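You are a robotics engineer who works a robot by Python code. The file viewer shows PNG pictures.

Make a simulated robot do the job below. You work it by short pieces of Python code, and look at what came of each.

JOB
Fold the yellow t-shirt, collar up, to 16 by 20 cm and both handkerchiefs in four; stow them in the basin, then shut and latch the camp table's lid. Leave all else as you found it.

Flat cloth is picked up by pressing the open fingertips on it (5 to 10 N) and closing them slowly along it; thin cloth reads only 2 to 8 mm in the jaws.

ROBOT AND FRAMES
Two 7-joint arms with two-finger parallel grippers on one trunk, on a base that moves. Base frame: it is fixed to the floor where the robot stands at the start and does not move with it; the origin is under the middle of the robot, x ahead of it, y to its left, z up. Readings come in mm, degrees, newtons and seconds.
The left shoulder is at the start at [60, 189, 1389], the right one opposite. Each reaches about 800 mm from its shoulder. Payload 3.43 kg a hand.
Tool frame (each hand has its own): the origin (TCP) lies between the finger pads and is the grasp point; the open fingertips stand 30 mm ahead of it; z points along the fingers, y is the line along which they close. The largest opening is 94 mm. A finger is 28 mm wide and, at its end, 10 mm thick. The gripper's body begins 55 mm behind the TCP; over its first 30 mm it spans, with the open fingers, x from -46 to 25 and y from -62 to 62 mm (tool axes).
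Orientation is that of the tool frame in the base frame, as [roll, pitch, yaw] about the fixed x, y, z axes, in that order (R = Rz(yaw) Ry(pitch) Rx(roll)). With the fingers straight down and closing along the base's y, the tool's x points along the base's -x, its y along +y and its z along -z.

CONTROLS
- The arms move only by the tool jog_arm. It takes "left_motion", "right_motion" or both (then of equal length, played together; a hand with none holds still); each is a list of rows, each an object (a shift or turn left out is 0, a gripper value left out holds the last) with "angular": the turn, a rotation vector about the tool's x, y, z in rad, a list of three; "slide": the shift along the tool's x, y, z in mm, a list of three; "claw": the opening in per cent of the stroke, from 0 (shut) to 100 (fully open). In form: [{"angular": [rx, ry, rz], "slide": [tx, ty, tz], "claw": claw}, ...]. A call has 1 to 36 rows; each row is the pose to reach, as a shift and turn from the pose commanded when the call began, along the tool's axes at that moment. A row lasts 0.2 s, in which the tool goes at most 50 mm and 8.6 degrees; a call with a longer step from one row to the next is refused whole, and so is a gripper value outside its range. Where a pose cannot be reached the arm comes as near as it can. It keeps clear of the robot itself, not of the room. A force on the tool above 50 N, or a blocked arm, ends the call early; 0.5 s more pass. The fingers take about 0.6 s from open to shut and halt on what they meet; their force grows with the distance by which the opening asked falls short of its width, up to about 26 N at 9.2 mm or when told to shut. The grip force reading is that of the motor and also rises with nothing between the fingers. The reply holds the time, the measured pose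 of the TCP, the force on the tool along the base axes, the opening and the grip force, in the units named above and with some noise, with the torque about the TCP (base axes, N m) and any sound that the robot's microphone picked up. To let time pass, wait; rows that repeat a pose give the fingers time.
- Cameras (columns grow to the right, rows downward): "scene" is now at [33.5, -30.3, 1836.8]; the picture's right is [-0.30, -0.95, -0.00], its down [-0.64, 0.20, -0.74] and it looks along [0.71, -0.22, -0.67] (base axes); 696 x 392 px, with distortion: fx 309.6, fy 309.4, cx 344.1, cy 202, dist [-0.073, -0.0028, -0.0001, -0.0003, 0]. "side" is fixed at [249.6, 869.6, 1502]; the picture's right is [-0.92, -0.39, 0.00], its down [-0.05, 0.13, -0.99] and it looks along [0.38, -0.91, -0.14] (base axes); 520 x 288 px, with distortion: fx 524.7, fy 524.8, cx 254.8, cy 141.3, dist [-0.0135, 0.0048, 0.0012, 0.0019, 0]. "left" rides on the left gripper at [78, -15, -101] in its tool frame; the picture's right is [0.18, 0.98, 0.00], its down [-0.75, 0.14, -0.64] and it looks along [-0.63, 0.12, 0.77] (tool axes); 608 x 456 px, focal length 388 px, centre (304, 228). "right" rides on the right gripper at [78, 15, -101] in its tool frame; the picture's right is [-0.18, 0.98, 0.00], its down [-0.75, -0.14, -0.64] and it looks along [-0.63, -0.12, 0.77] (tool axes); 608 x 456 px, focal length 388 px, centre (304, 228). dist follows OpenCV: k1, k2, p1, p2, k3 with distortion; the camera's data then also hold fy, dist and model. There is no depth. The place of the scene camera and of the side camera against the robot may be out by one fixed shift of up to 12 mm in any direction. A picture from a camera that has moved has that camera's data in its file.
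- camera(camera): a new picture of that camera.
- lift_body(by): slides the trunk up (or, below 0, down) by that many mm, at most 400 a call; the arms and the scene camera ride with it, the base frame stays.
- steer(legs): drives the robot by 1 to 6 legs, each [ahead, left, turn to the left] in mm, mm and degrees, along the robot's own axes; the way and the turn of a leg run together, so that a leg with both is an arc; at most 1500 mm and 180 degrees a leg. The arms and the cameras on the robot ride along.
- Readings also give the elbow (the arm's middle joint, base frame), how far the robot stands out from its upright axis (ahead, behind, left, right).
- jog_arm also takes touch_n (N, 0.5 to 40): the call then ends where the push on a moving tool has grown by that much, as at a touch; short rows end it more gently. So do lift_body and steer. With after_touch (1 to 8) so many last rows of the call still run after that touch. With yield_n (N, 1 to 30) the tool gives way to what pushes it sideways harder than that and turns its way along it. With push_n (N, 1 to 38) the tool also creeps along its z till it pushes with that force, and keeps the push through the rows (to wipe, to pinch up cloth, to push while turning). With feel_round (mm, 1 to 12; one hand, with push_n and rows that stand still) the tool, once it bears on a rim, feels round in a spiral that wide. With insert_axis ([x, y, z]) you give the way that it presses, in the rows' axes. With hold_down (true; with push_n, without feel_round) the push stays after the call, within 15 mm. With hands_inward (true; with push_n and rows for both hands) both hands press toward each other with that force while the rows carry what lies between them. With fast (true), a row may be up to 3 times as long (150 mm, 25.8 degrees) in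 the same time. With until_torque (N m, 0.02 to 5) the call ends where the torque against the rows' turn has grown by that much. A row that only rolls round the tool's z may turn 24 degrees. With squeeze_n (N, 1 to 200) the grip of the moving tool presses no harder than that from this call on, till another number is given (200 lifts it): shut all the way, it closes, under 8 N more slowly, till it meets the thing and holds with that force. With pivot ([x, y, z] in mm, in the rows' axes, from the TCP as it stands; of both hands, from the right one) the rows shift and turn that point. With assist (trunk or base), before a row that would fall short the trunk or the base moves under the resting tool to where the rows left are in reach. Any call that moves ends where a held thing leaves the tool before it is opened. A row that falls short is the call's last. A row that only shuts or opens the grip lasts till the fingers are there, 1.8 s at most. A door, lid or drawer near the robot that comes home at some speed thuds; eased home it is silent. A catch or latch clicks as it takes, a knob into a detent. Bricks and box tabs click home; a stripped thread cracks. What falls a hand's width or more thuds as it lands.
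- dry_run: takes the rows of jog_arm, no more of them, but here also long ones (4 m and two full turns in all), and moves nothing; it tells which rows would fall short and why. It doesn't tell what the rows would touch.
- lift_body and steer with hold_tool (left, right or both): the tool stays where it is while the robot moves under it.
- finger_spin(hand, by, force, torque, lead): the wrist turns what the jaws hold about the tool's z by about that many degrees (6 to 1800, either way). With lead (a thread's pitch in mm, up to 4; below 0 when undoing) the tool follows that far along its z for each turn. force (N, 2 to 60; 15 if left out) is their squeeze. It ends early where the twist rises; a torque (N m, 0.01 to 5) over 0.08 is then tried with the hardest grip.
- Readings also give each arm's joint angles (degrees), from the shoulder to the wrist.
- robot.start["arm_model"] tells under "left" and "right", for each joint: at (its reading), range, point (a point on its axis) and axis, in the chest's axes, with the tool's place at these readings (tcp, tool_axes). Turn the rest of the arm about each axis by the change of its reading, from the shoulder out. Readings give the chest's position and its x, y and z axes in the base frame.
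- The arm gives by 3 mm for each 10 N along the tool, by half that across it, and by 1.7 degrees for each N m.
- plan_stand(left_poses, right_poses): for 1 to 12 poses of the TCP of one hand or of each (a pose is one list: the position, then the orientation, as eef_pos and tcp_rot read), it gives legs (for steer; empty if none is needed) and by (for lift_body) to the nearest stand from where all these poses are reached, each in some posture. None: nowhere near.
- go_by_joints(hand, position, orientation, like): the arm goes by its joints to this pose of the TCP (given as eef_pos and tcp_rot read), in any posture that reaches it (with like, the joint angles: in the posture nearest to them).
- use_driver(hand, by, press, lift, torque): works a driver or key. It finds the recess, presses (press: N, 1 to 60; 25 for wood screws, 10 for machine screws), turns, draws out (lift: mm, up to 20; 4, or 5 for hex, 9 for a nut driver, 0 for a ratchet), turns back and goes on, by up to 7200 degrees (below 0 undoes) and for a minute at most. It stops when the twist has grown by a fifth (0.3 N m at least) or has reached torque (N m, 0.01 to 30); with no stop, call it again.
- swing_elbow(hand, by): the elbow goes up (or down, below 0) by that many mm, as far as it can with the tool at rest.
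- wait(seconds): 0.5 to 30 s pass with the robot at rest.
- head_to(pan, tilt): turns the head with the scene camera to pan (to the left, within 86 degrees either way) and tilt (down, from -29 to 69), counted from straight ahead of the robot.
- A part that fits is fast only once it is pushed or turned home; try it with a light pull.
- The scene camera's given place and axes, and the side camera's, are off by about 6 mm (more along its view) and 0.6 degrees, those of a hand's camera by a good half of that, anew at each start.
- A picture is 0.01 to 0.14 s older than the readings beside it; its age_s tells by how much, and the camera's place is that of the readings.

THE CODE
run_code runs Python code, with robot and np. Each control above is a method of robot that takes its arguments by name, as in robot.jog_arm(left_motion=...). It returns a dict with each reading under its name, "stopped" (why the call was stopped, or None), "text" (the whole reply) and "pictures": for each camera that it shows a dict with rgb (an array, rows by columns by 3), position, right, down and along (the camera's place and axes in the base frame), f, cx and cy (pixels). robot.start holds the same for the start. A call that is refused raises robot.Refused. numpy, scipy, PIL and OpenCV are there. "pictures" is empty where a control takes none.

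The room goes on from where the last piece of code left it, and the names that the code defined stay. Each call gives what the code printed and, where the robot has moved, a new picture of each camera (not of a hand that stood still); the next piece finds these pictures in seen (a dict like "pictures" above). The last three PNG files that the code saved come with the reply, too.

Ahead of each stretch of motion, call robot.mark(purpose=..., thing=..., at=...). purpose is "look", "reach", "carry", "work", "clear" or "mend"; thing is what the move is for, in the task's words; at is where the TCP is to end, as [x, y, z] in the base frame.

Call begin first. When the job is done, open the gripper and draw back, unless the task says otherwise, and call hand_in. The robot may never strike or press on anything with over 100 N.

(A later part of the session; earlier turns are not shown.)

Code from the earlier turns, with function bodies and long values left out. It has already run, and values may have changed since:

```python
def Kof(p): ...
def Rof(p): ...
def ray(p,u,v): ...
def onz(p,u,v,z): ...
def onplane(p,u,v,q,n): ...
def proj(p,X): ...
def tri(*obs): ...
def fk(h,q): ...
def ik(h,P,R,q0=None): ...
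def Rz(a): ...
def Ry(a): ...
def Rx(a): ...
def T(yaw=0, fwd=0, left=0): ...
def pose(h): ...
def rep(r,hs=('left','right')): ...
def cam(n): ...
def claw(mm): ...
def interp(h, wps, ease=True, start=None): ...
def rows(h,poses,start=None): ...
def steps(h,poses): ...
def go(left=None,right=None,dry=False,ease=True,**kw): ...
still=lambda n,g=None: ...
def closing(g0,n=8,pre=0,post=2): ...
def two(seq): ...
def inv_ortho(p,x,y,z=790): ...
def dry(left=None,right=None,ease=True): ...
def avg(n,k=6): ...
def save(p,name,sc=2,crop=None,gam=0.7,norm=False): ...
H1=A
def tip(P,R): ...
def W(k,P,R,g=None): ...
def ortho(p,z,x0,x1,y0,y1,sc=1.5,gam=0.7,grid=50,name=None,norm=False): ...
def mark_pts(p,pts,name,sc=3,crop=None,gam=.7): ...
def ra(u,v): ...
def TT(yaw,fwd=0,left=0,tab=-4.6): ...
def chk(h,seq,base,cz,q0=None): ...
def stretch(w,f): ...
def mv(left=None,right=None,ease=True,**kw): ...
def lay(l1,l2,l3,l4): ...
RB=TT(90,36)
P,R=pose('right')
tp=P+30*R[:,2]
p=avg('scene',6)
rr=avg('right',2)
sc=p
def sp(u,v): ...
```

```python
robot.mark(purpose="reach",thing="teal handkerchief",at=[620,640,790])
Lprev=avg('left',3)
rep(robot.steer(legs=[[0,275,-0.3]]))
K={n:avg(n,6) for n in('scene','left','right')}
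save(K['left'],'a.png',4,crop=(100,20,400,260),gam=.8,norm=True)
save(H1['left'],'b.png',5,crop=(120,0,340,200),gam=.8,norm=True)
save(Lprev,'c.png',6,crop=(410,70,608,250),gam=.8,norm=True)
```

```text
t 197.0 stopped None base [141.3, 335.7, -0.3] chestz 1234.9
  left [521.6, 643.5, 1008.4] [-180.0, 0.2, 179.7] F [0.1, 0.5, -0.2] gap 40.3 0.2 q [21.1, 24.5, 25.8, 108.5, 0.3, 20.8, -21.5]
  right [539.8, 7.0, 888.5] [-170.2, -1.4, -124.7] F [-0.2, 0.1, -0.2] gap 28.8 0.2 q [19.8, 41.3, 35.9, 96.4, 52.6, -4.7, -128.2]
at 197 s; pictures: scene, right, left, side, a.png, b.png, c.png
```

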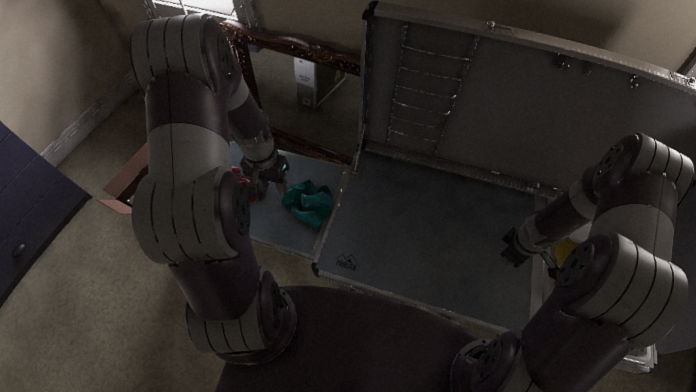

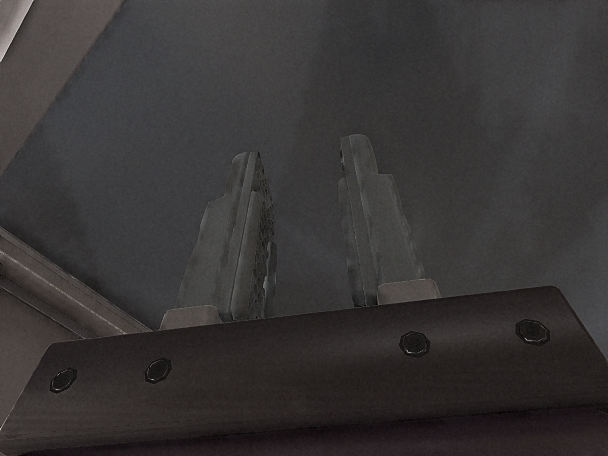

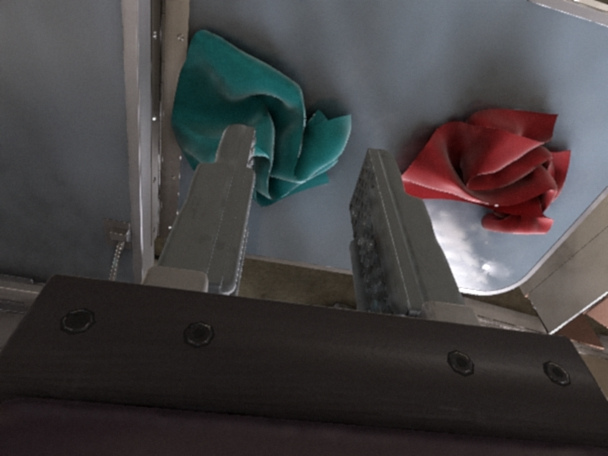

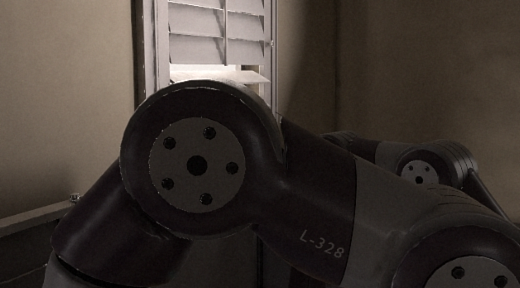

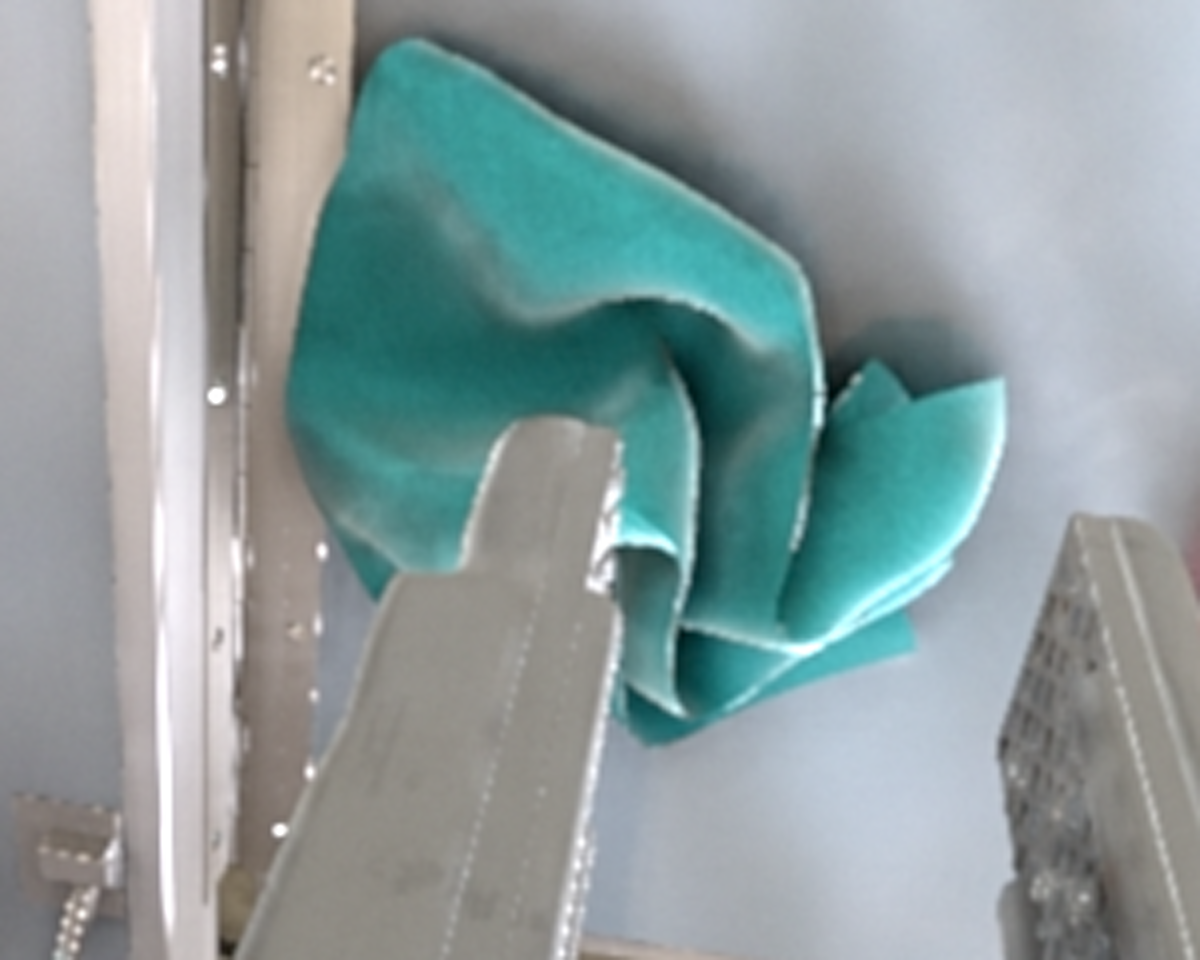

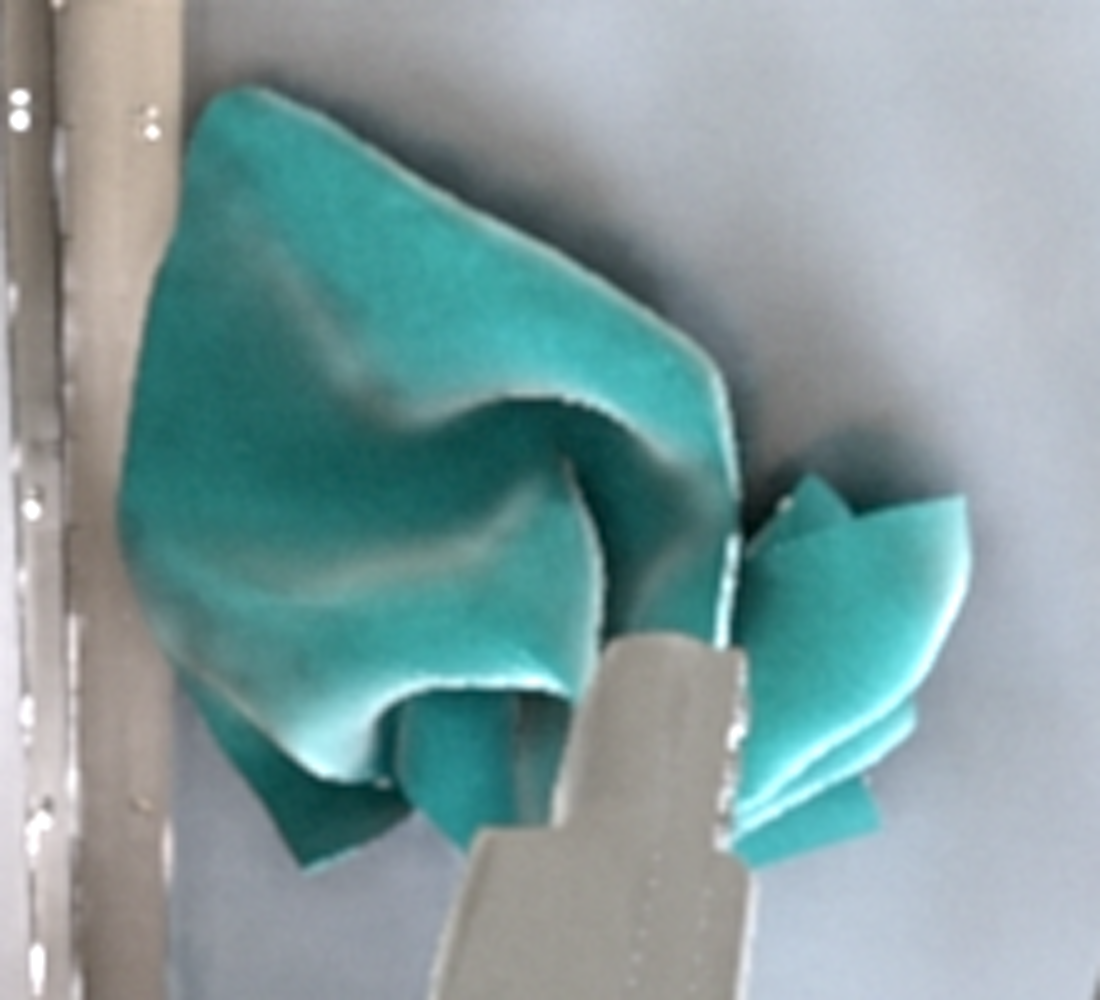

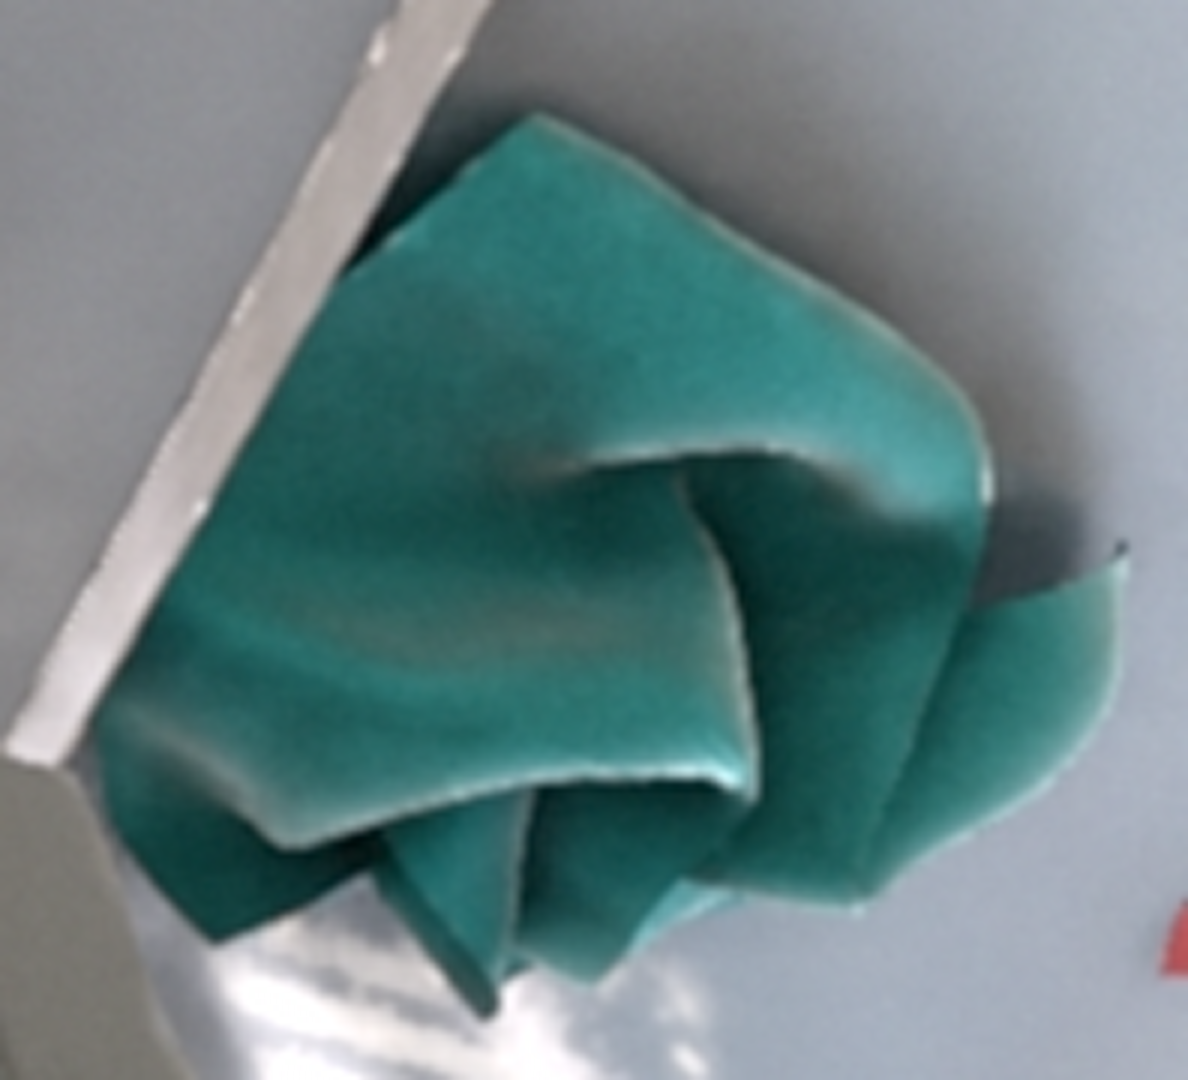

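```python
def cz(crop,sc): return lambda u,v:(crop[0]+(u+.5)/sc-.5,crop[1]+(v+.5)/sc-.5)
ka=cz((100,20),4);hb=cz((120,0),5);lc=cz((410,70),6)
KL,HL=K['left'],H1['left']
print('A',tri((HL,*hb(305,868)),(Lprev,*lc(217,942))))
print('B',tri((HL,*hb(878,828)),(KL,*ka(915,650))))
print('C',tri((HL,*hb(812,477)),(KL,*ka(872,360))))
print('D',tri((HL,*hb(965,497)),(KL,*ka(1003,378)),(Lprev,*lc(1125,555))))
print('E',tri((KL,*ka(652,745)),(Lprev,*lc(488,1020))))
print('top',tri((HL,*hb(572,692)),(KL,*ka(678,552)),(Lprev,*lc(750,790))))
print('screw',tri((HL,*hb(150,125)),(KL,*ka(322,70))))
save(KL,'a.png',6,crop=(390,85,590,255),gam=.8,norm=True)
save(HL,'b.png',6,crop=(355,70,545,235),gam=.8,norm=True)
save(K['scene'],'c.png',14,crop=(270,170,345,240),gam=.8,norm=True)
```

```text
A (array([696.6, 571. , 764.8]), [0.9, 0.9])
B (array([667.3, 697.5, 757.7]), [0.6, 0.6])
C (array([593.3, 670.7, 749. ]), [0.6, 0.6])
D (array([592.9, 702.9, 747.8]), [0.5, 1.0, 1.1])
E (array([704.3, 631.5, 766. ]), [0.3, 0.3])
top (array([629.1, 630.3, 790. ]), [0.7, 0.8, 0.3])
screw (array([551.2, 541.5, 748. ]), [0.5, 0.5])
at 197 s; pictures: a.png, b.png, c.png
```

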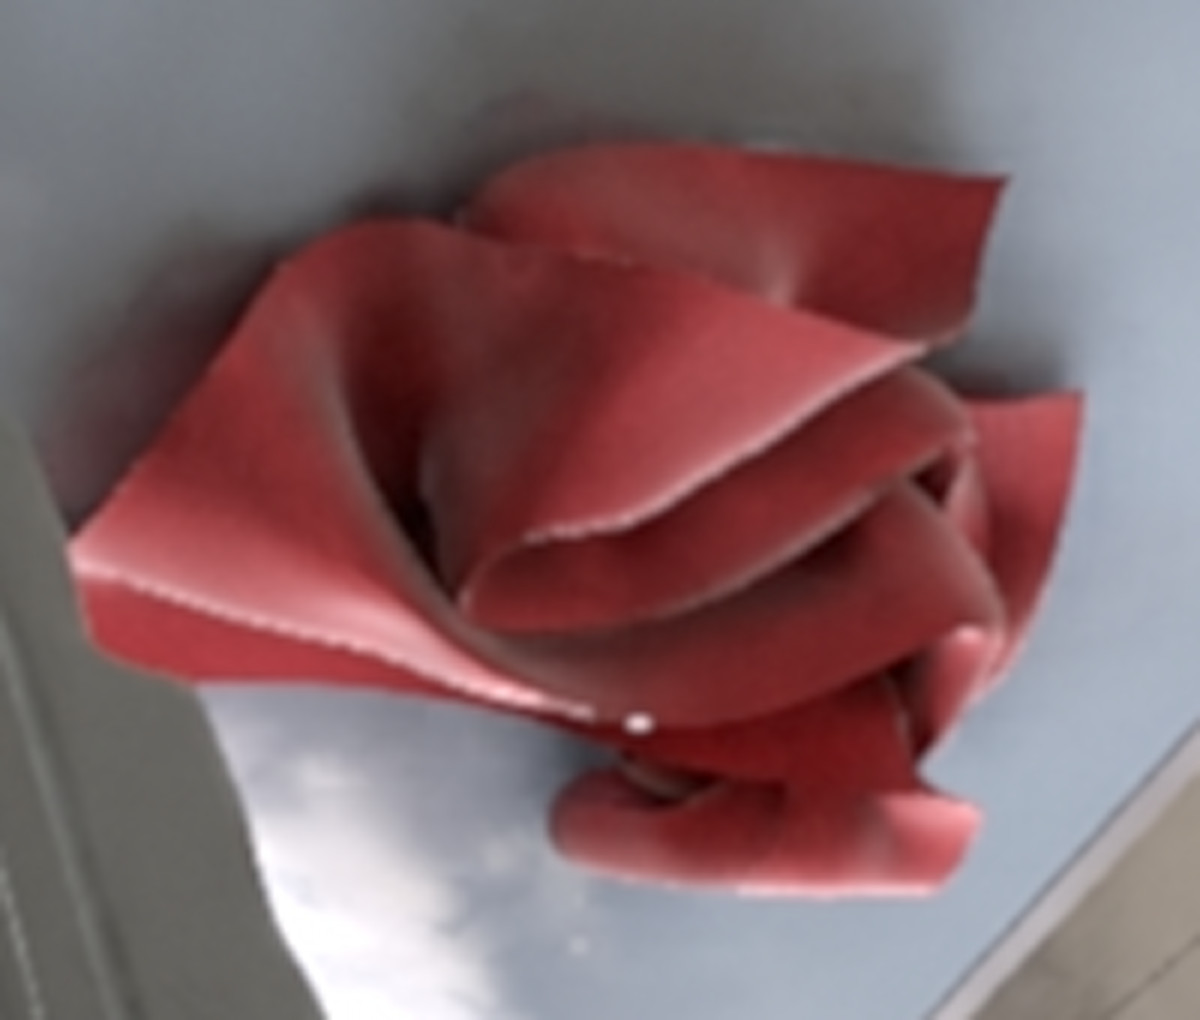

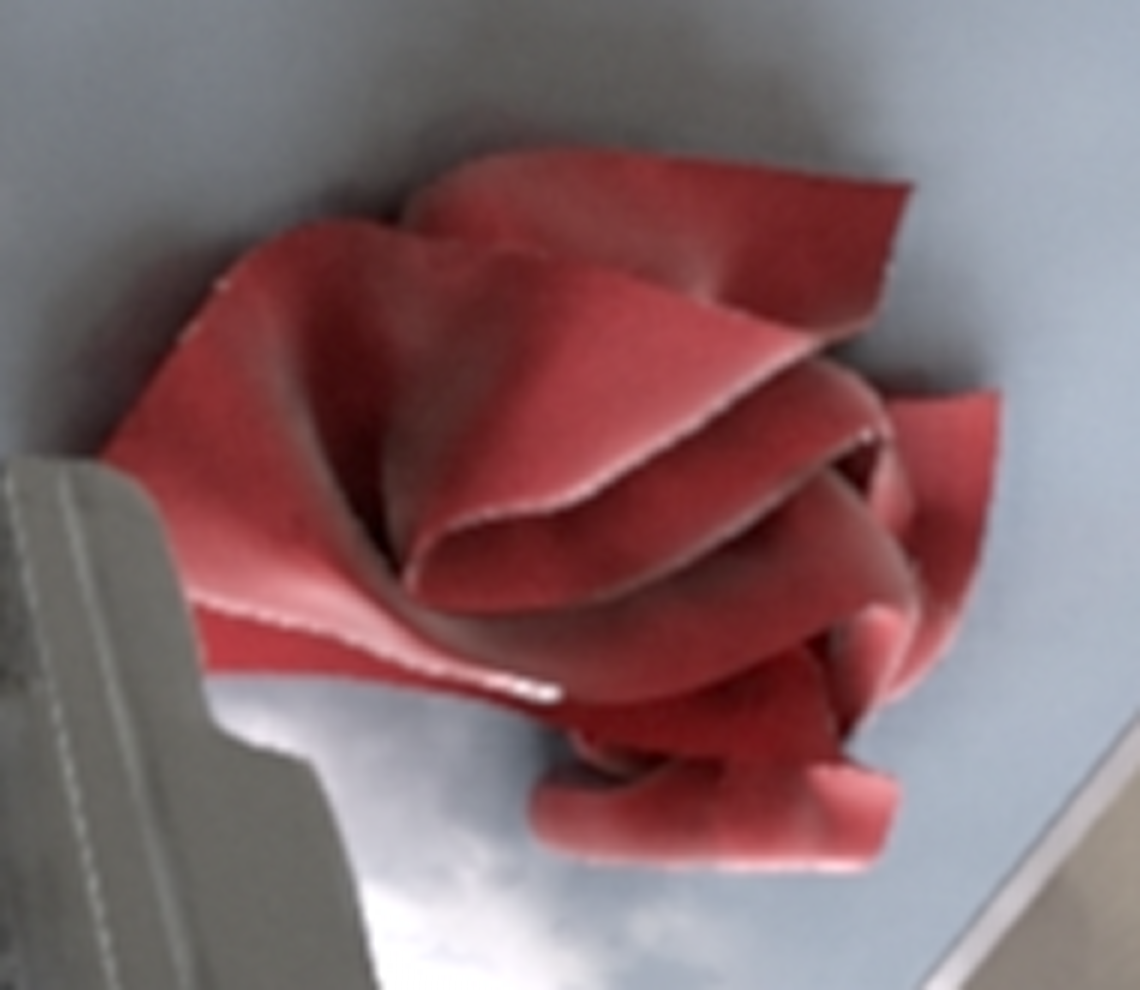

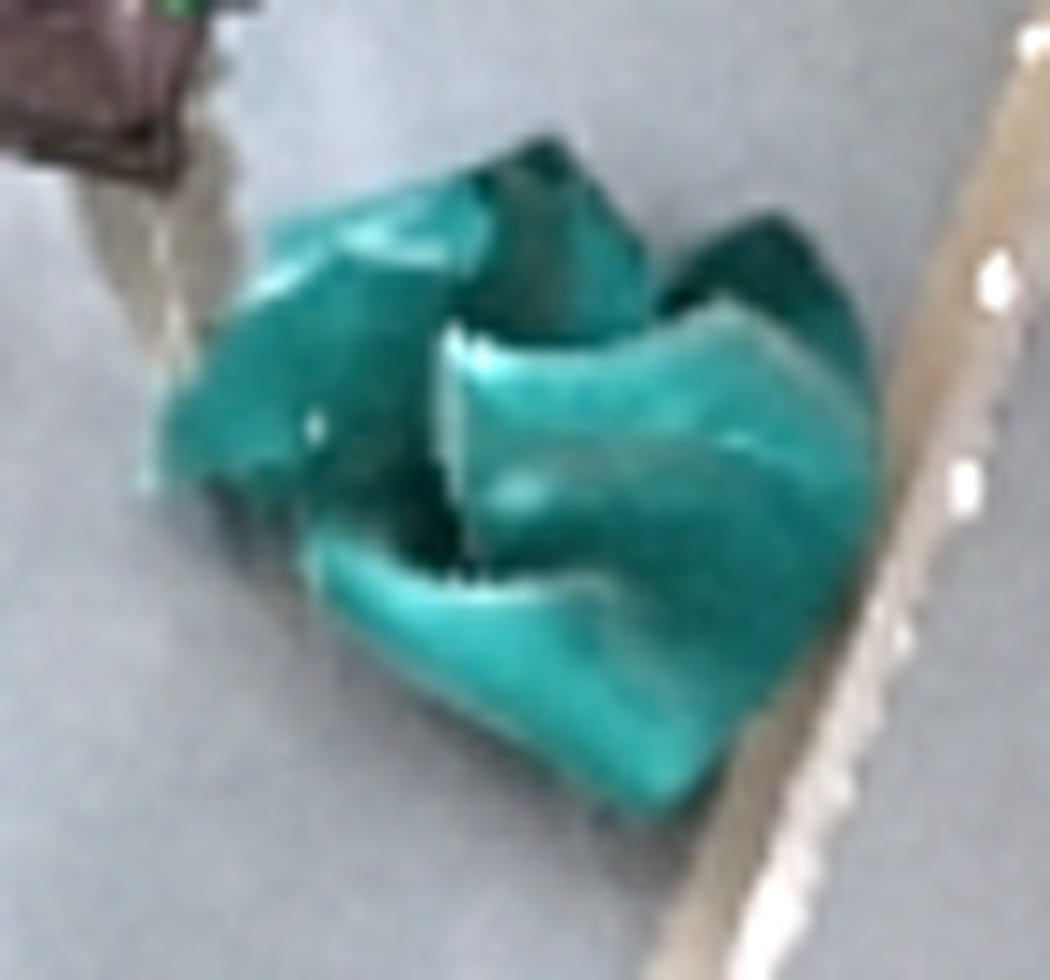

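```python
robot.mark(purpose="reach",thing="teal handkerchief, corner",at=[686,570,778])
RA=T(-90,8)
r=mv([W(8,[630,600,900],T(-50,4),30),W(16,[688,571,812],RA,26)],None)
M=avg('left',4);save(M,'a.png',2.4,gam=.7,norm=True)
```

```text
t 200.7 stopped None base [141.3, 335.6, -0.3] chestz 1235.0
  left [684.3, 569.7, 842.0] [171.8, 0.0, 90.1] F [-0.4, 0.5, 0.3] gap 27.3 0.2 q [6.4, 65.8, 20.9, 67.6, 3.1, 17.4, -99.0]
  >> left joints allow a turn about the tool's z of: [70.0, -270.0]
at 201 s; pictures: scene, left, side, a.png
```

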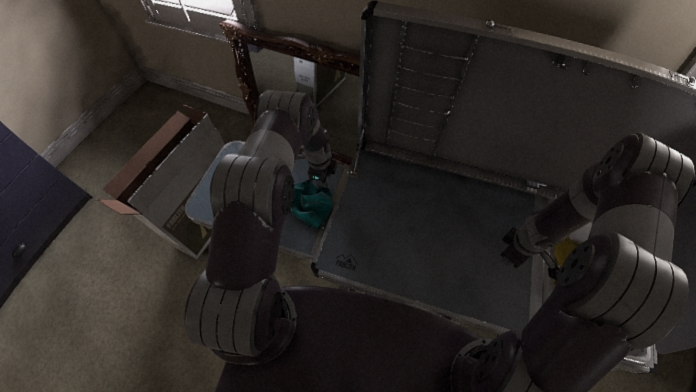

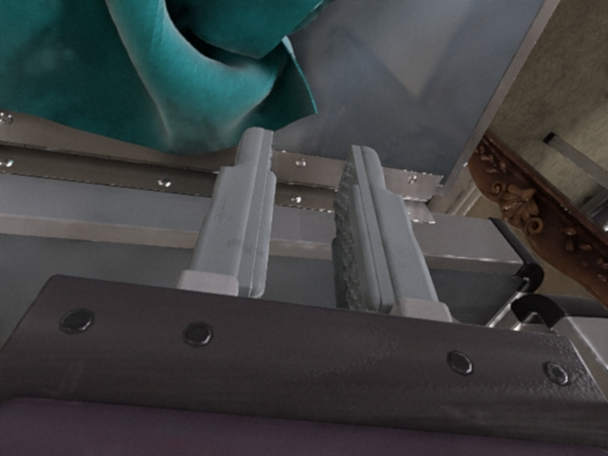

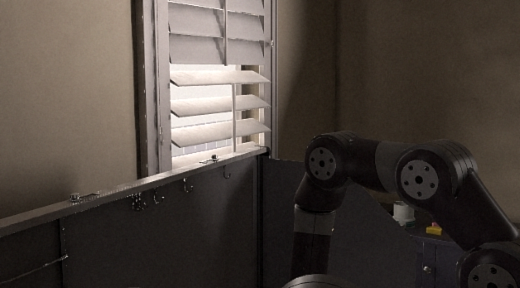

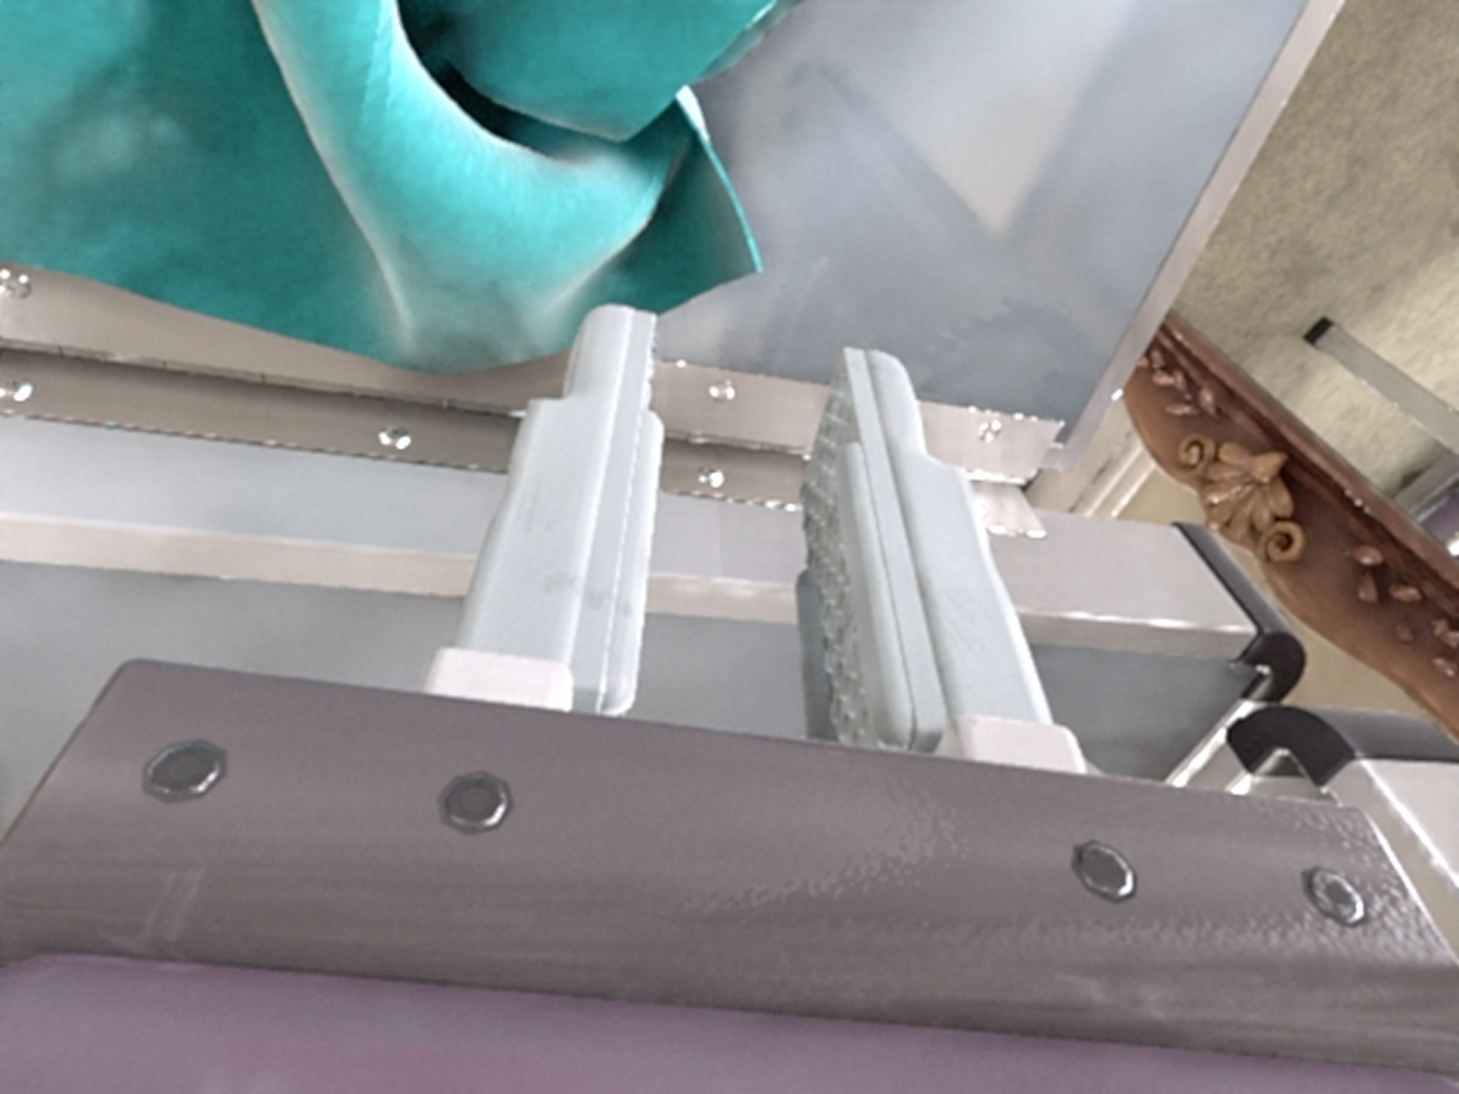

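```python
print('A',tri((HL,*hb(305,868)),(Lprev,*lc(217,942)),(M,761/2.4,271/2.4)))
print('ridge',tri((HL,*hb(335,778)),(Lprev,*lc(290,845)),(M,645/2.4,222/2.4)))
print('edge bend',tri((HL,*hb(412,808)),(Lprev,*lc(372,872)),(M,690/2.4,92/2.4)))
print([onz(M,660/2.4,315/2.4,z) for z in(750,760)])
```

```text
A (array([699.8, 571.7, 762. ]), [1.5, 2.2, 2.2])
ridge (array([676.4, 577.5, 759. ]), [1.1, 1.7, 1.3])
edge bend (array([682. , 597.7, 755.9]), [5.0, 2.0, 4.0])
[array([684.7, 553.8, 750. ]), array([683.2, 558.8, 760. ])]
at 201 s; pictures: none, as the robot has not moved
```

```python
r=mv([W(7,[693.5,572,754],T(-90,0),25)],None)
r=rep(robot.jog_arm(left_motion=still(5),push_n=5),['left'])
save(avg('left',2),'a.png',4,crop=(180,40,440,260),gam=.7,norm=True)
r=rep(robot.jog_arm(left_motion=closing(25,4,post=1),push_n=5,squeeze_n=14),['left'])
save(avg('left',2),'b.png',4,crop=(180,40,440,260),gam=.7,norm=True)
```

```text
t 202.6 stopped None base [141.3, 335.6, -0.3] chestz 1235.0
  left [693.3, 572.2, 783.9] [-179.7, 0.1, 89.9] F [-0.1, 0.1, 0.2] gap 24.5 0.0 q [6.2, 85.7, 11.2, 48.6, 0.2, 34.7, -96.4]
  >> left joints allow a turn about the tool's z of: [70.0, -260.0]
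t 203.9 stopped None base [141.3, 335.6, -0.3] chestz 1235.0
  left [692.8, 572.3, 775.3] [-179.7, 0.1, 89.9] F [0.2, 0.3, 0.3] gap 24.5 0.1 q [6.3, 87.6, 10.7, 47.1, 0.2, 34.8, -96.4]
  >> left joints allow a turn about the tool's z of: [70.0, -270.0]
t 205.7 stopped None base [141.3, 335.6, -0.3] chestz 1235.0
  left [693.8, 572.4, 772.1] [180.0, 0.1, 89.9] F [0.2, -0.1, 4.6] gap 1.9 14.8 q [6.3, 88.6, 10.4, 46.1, 0.2, 34.8, -96.4]
  >> left joints allow a turn about the tool's z of: [70.0, -270.0]
at 206 s; pictures: scene, left, side, a.png, b.png
```

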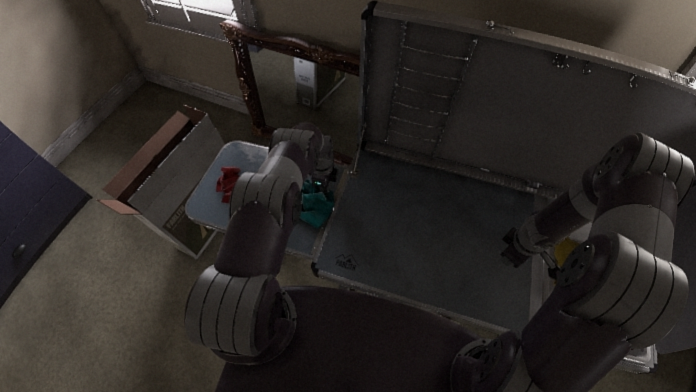

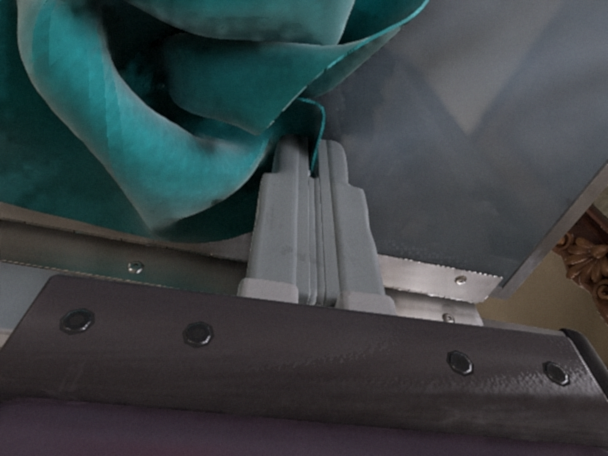

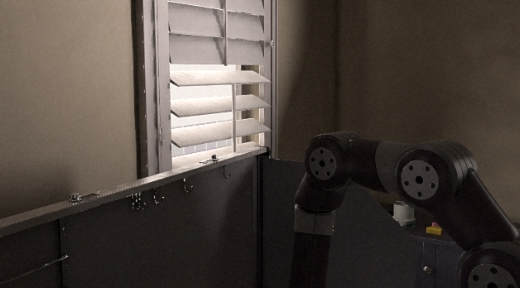

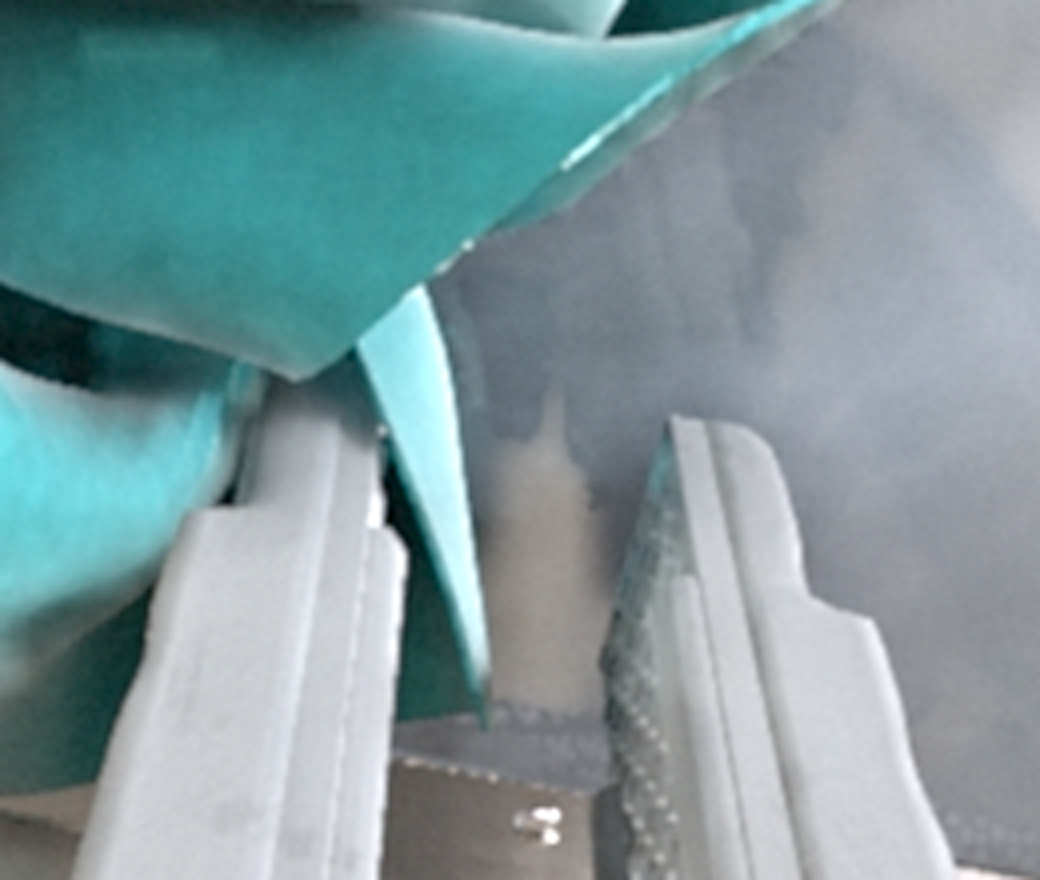

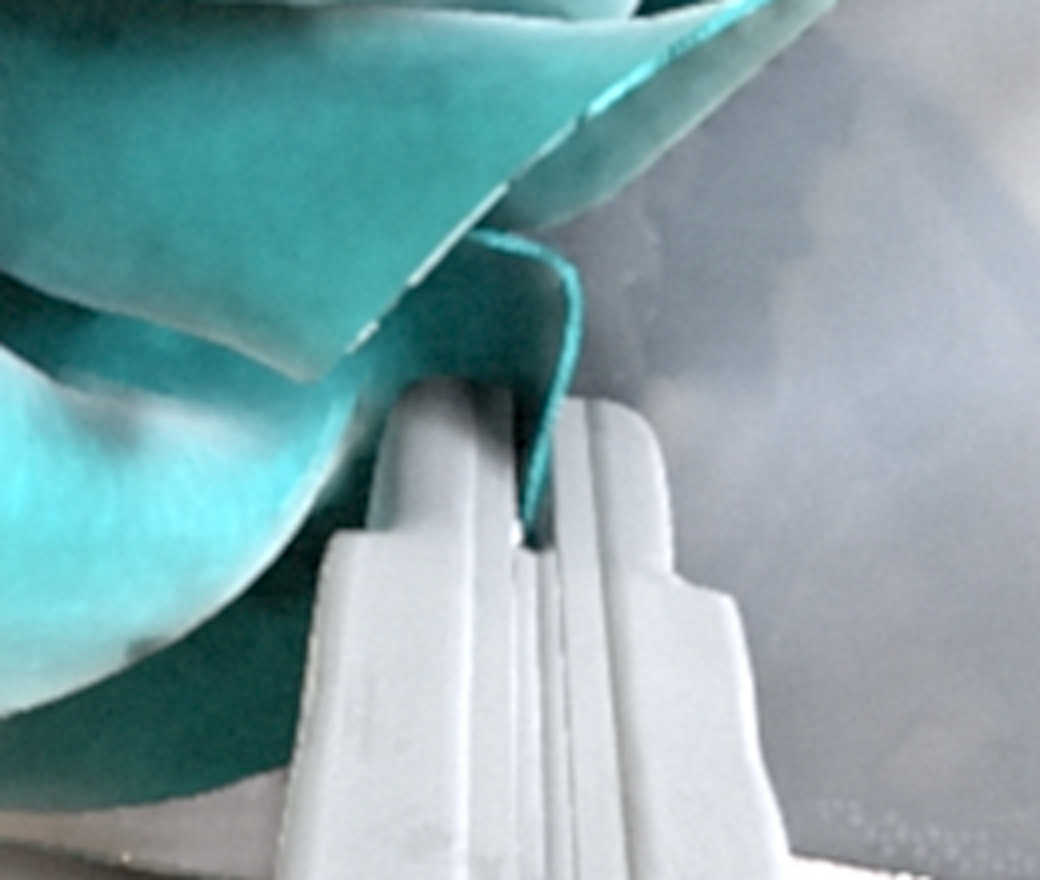

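```python
robot.mark(purpose="carry",thing="teal handkerchief: lift by a corner to open it",at=[545,400,1255])
wl=[W(6,[680,585,830],T(-90,5),0),W(16,[625,590,1080],T(-90,22),0),W(23,[585,530,1210],T(-90,34),0),W(30,[560,400,1230],T(-90,38),0)]
wr=[(12,[520,0,940],T(80,15,10),40),W(30,[540,130,950],T(90,15,42),44)]
r=mv(wl,wr)
N={n:avg(n,4) for n in('scene','left','right','side')}
save(N['right'],'a.png',2.4,gam=.7,norm=True)
save(N['scene'],'b.png',6,crop=(260,60,480,290),gam=.7,norm=True)
```

```text
t 212.3 stopped None base [141.3, 335.6, -0.3] chestz 1235.0
  left [542.0, 398.1, 1251.0] [142.5, 0.0, 90.1] F [0.2, 0.5, 0.1] gap 1.9 14.9 q [-29.4, -18.7, 26.3, 116.7, -40.3, 27.8, -28.8]
  right [531.2, 110.8, 971.5] [-165.0, 42.0, -90.1] F [0.1, -0.5, -0.3] gap 43.7 0.1 q [30.5, 8.5, 83.3, 64.3, 60.6, 52.1, -165.6]
  >> left joints allow a turn about the tool's z of: [150.0, -200.0]
  >> right joints allow a turn about the tool's z of: [360.0, -10.0]
at 214 s; pictures: scene, right, left, side, a.png, b.png
```

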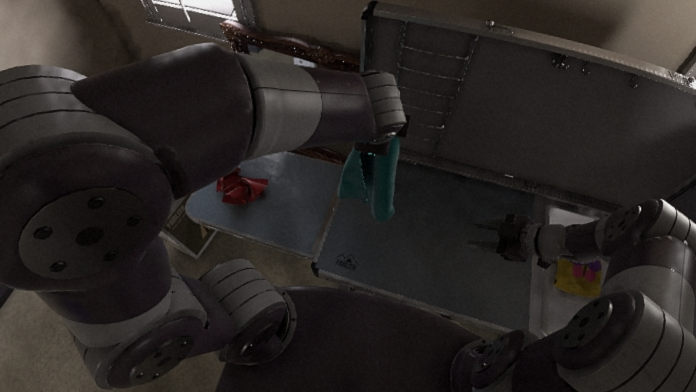

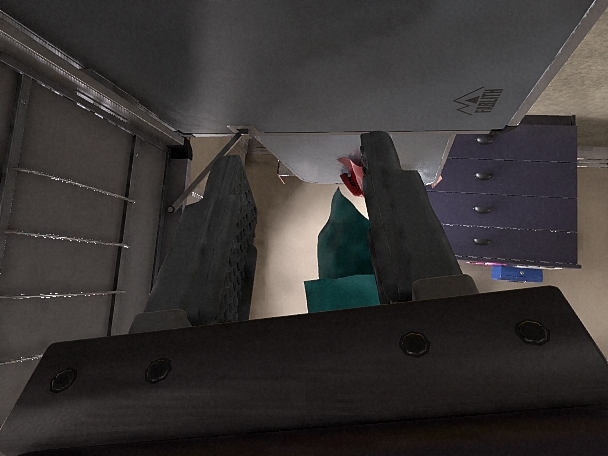

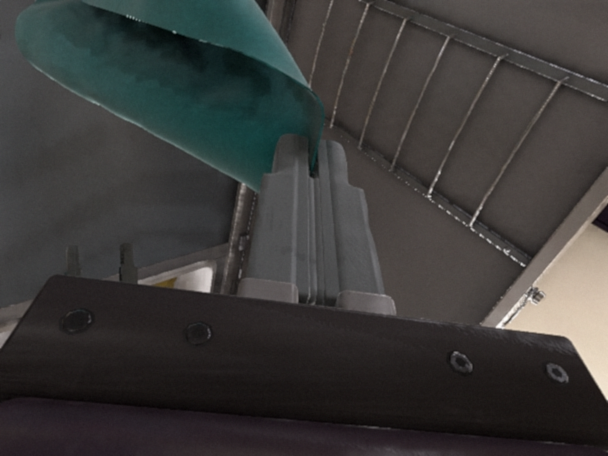

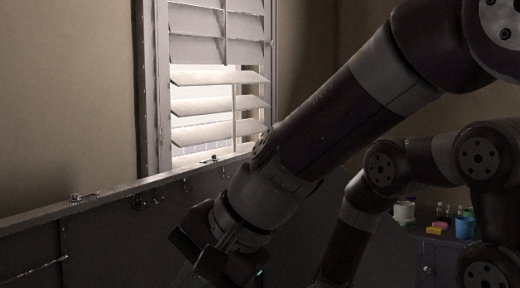

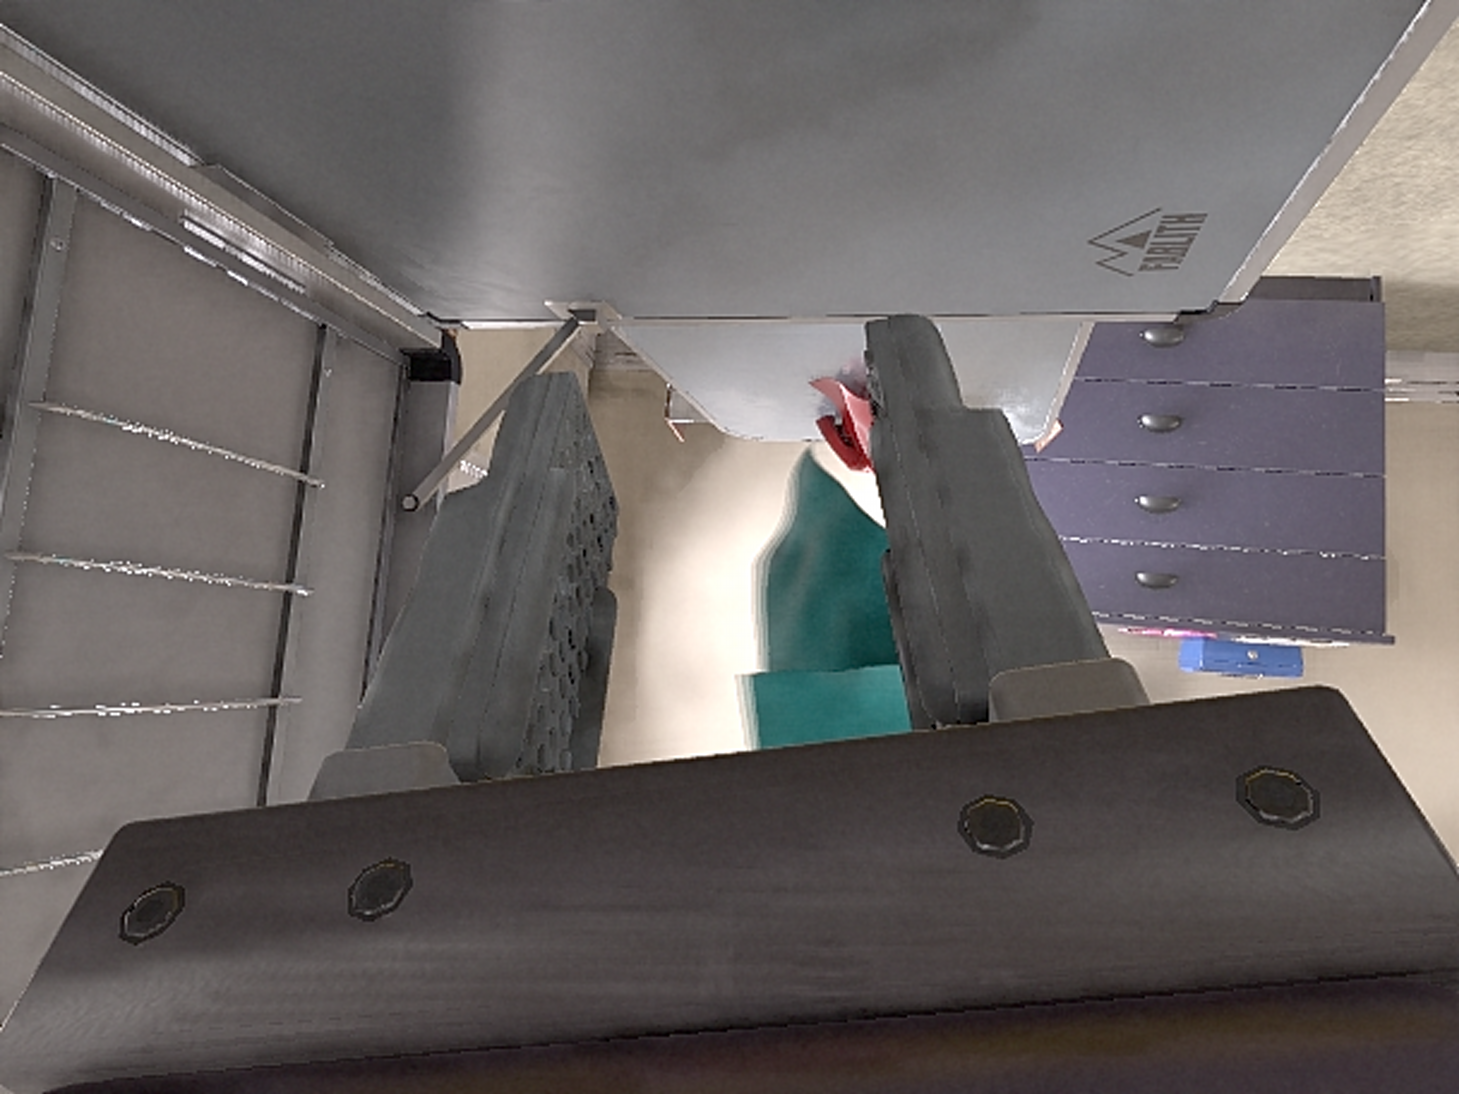

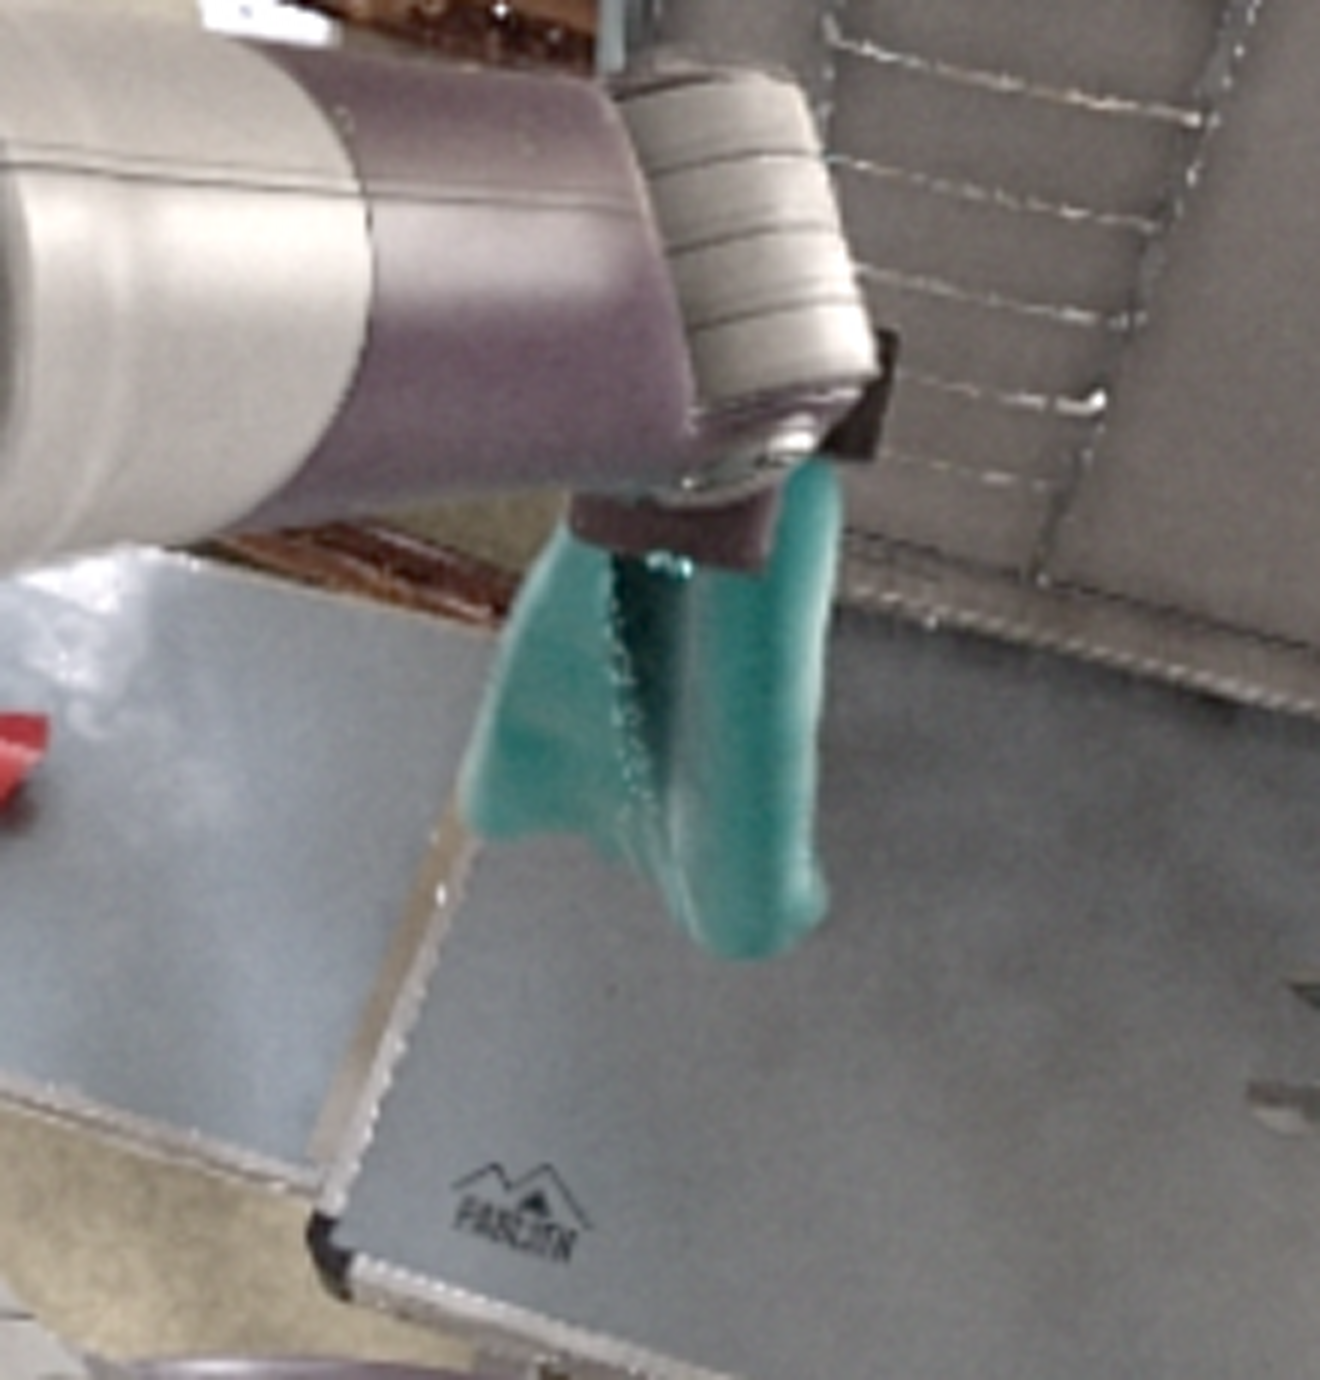

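```python
import time
time.sleep(2.5)
N={n:avg(n,3) for n in('scene','left','right')}
save(N['right'],'a.png',6,crop=(280,170,420,330),gam=.7,norm=True)
save(N['scene'],'b.png',12,crop=(325,125,415,235),gam=.7,norm=True)
for y in (320,350,380,410): print(y,onplane(N['right'],745/2.4,677/2.4,[0,y,0],[0,1,0]),onplane(N['right'],810/2.4,447/2.4,[0,y,0],[0,1,0]),proj(N['scene'],onplane(N['right'],745/2.4,677/2.4,[0,y,0],[0,1,0])))
```

```text
320 [ 591.1  320.  1000.6] [571.5 320.  914.6] [[400.6 189.3]]
350 [ 600.3  350.  1001.6] [578.9 350.  907.8] [[389.5 183.6]]
380 [ 609.4  380.  1002.7] [586.3 380.  901. ] [[378.7 177.9]]
410 [ 618.6  410.  1003.7] [593.7 410.  894.3] [[368.  172.4]]
at 218 s; pictures: a.png, b.png
```

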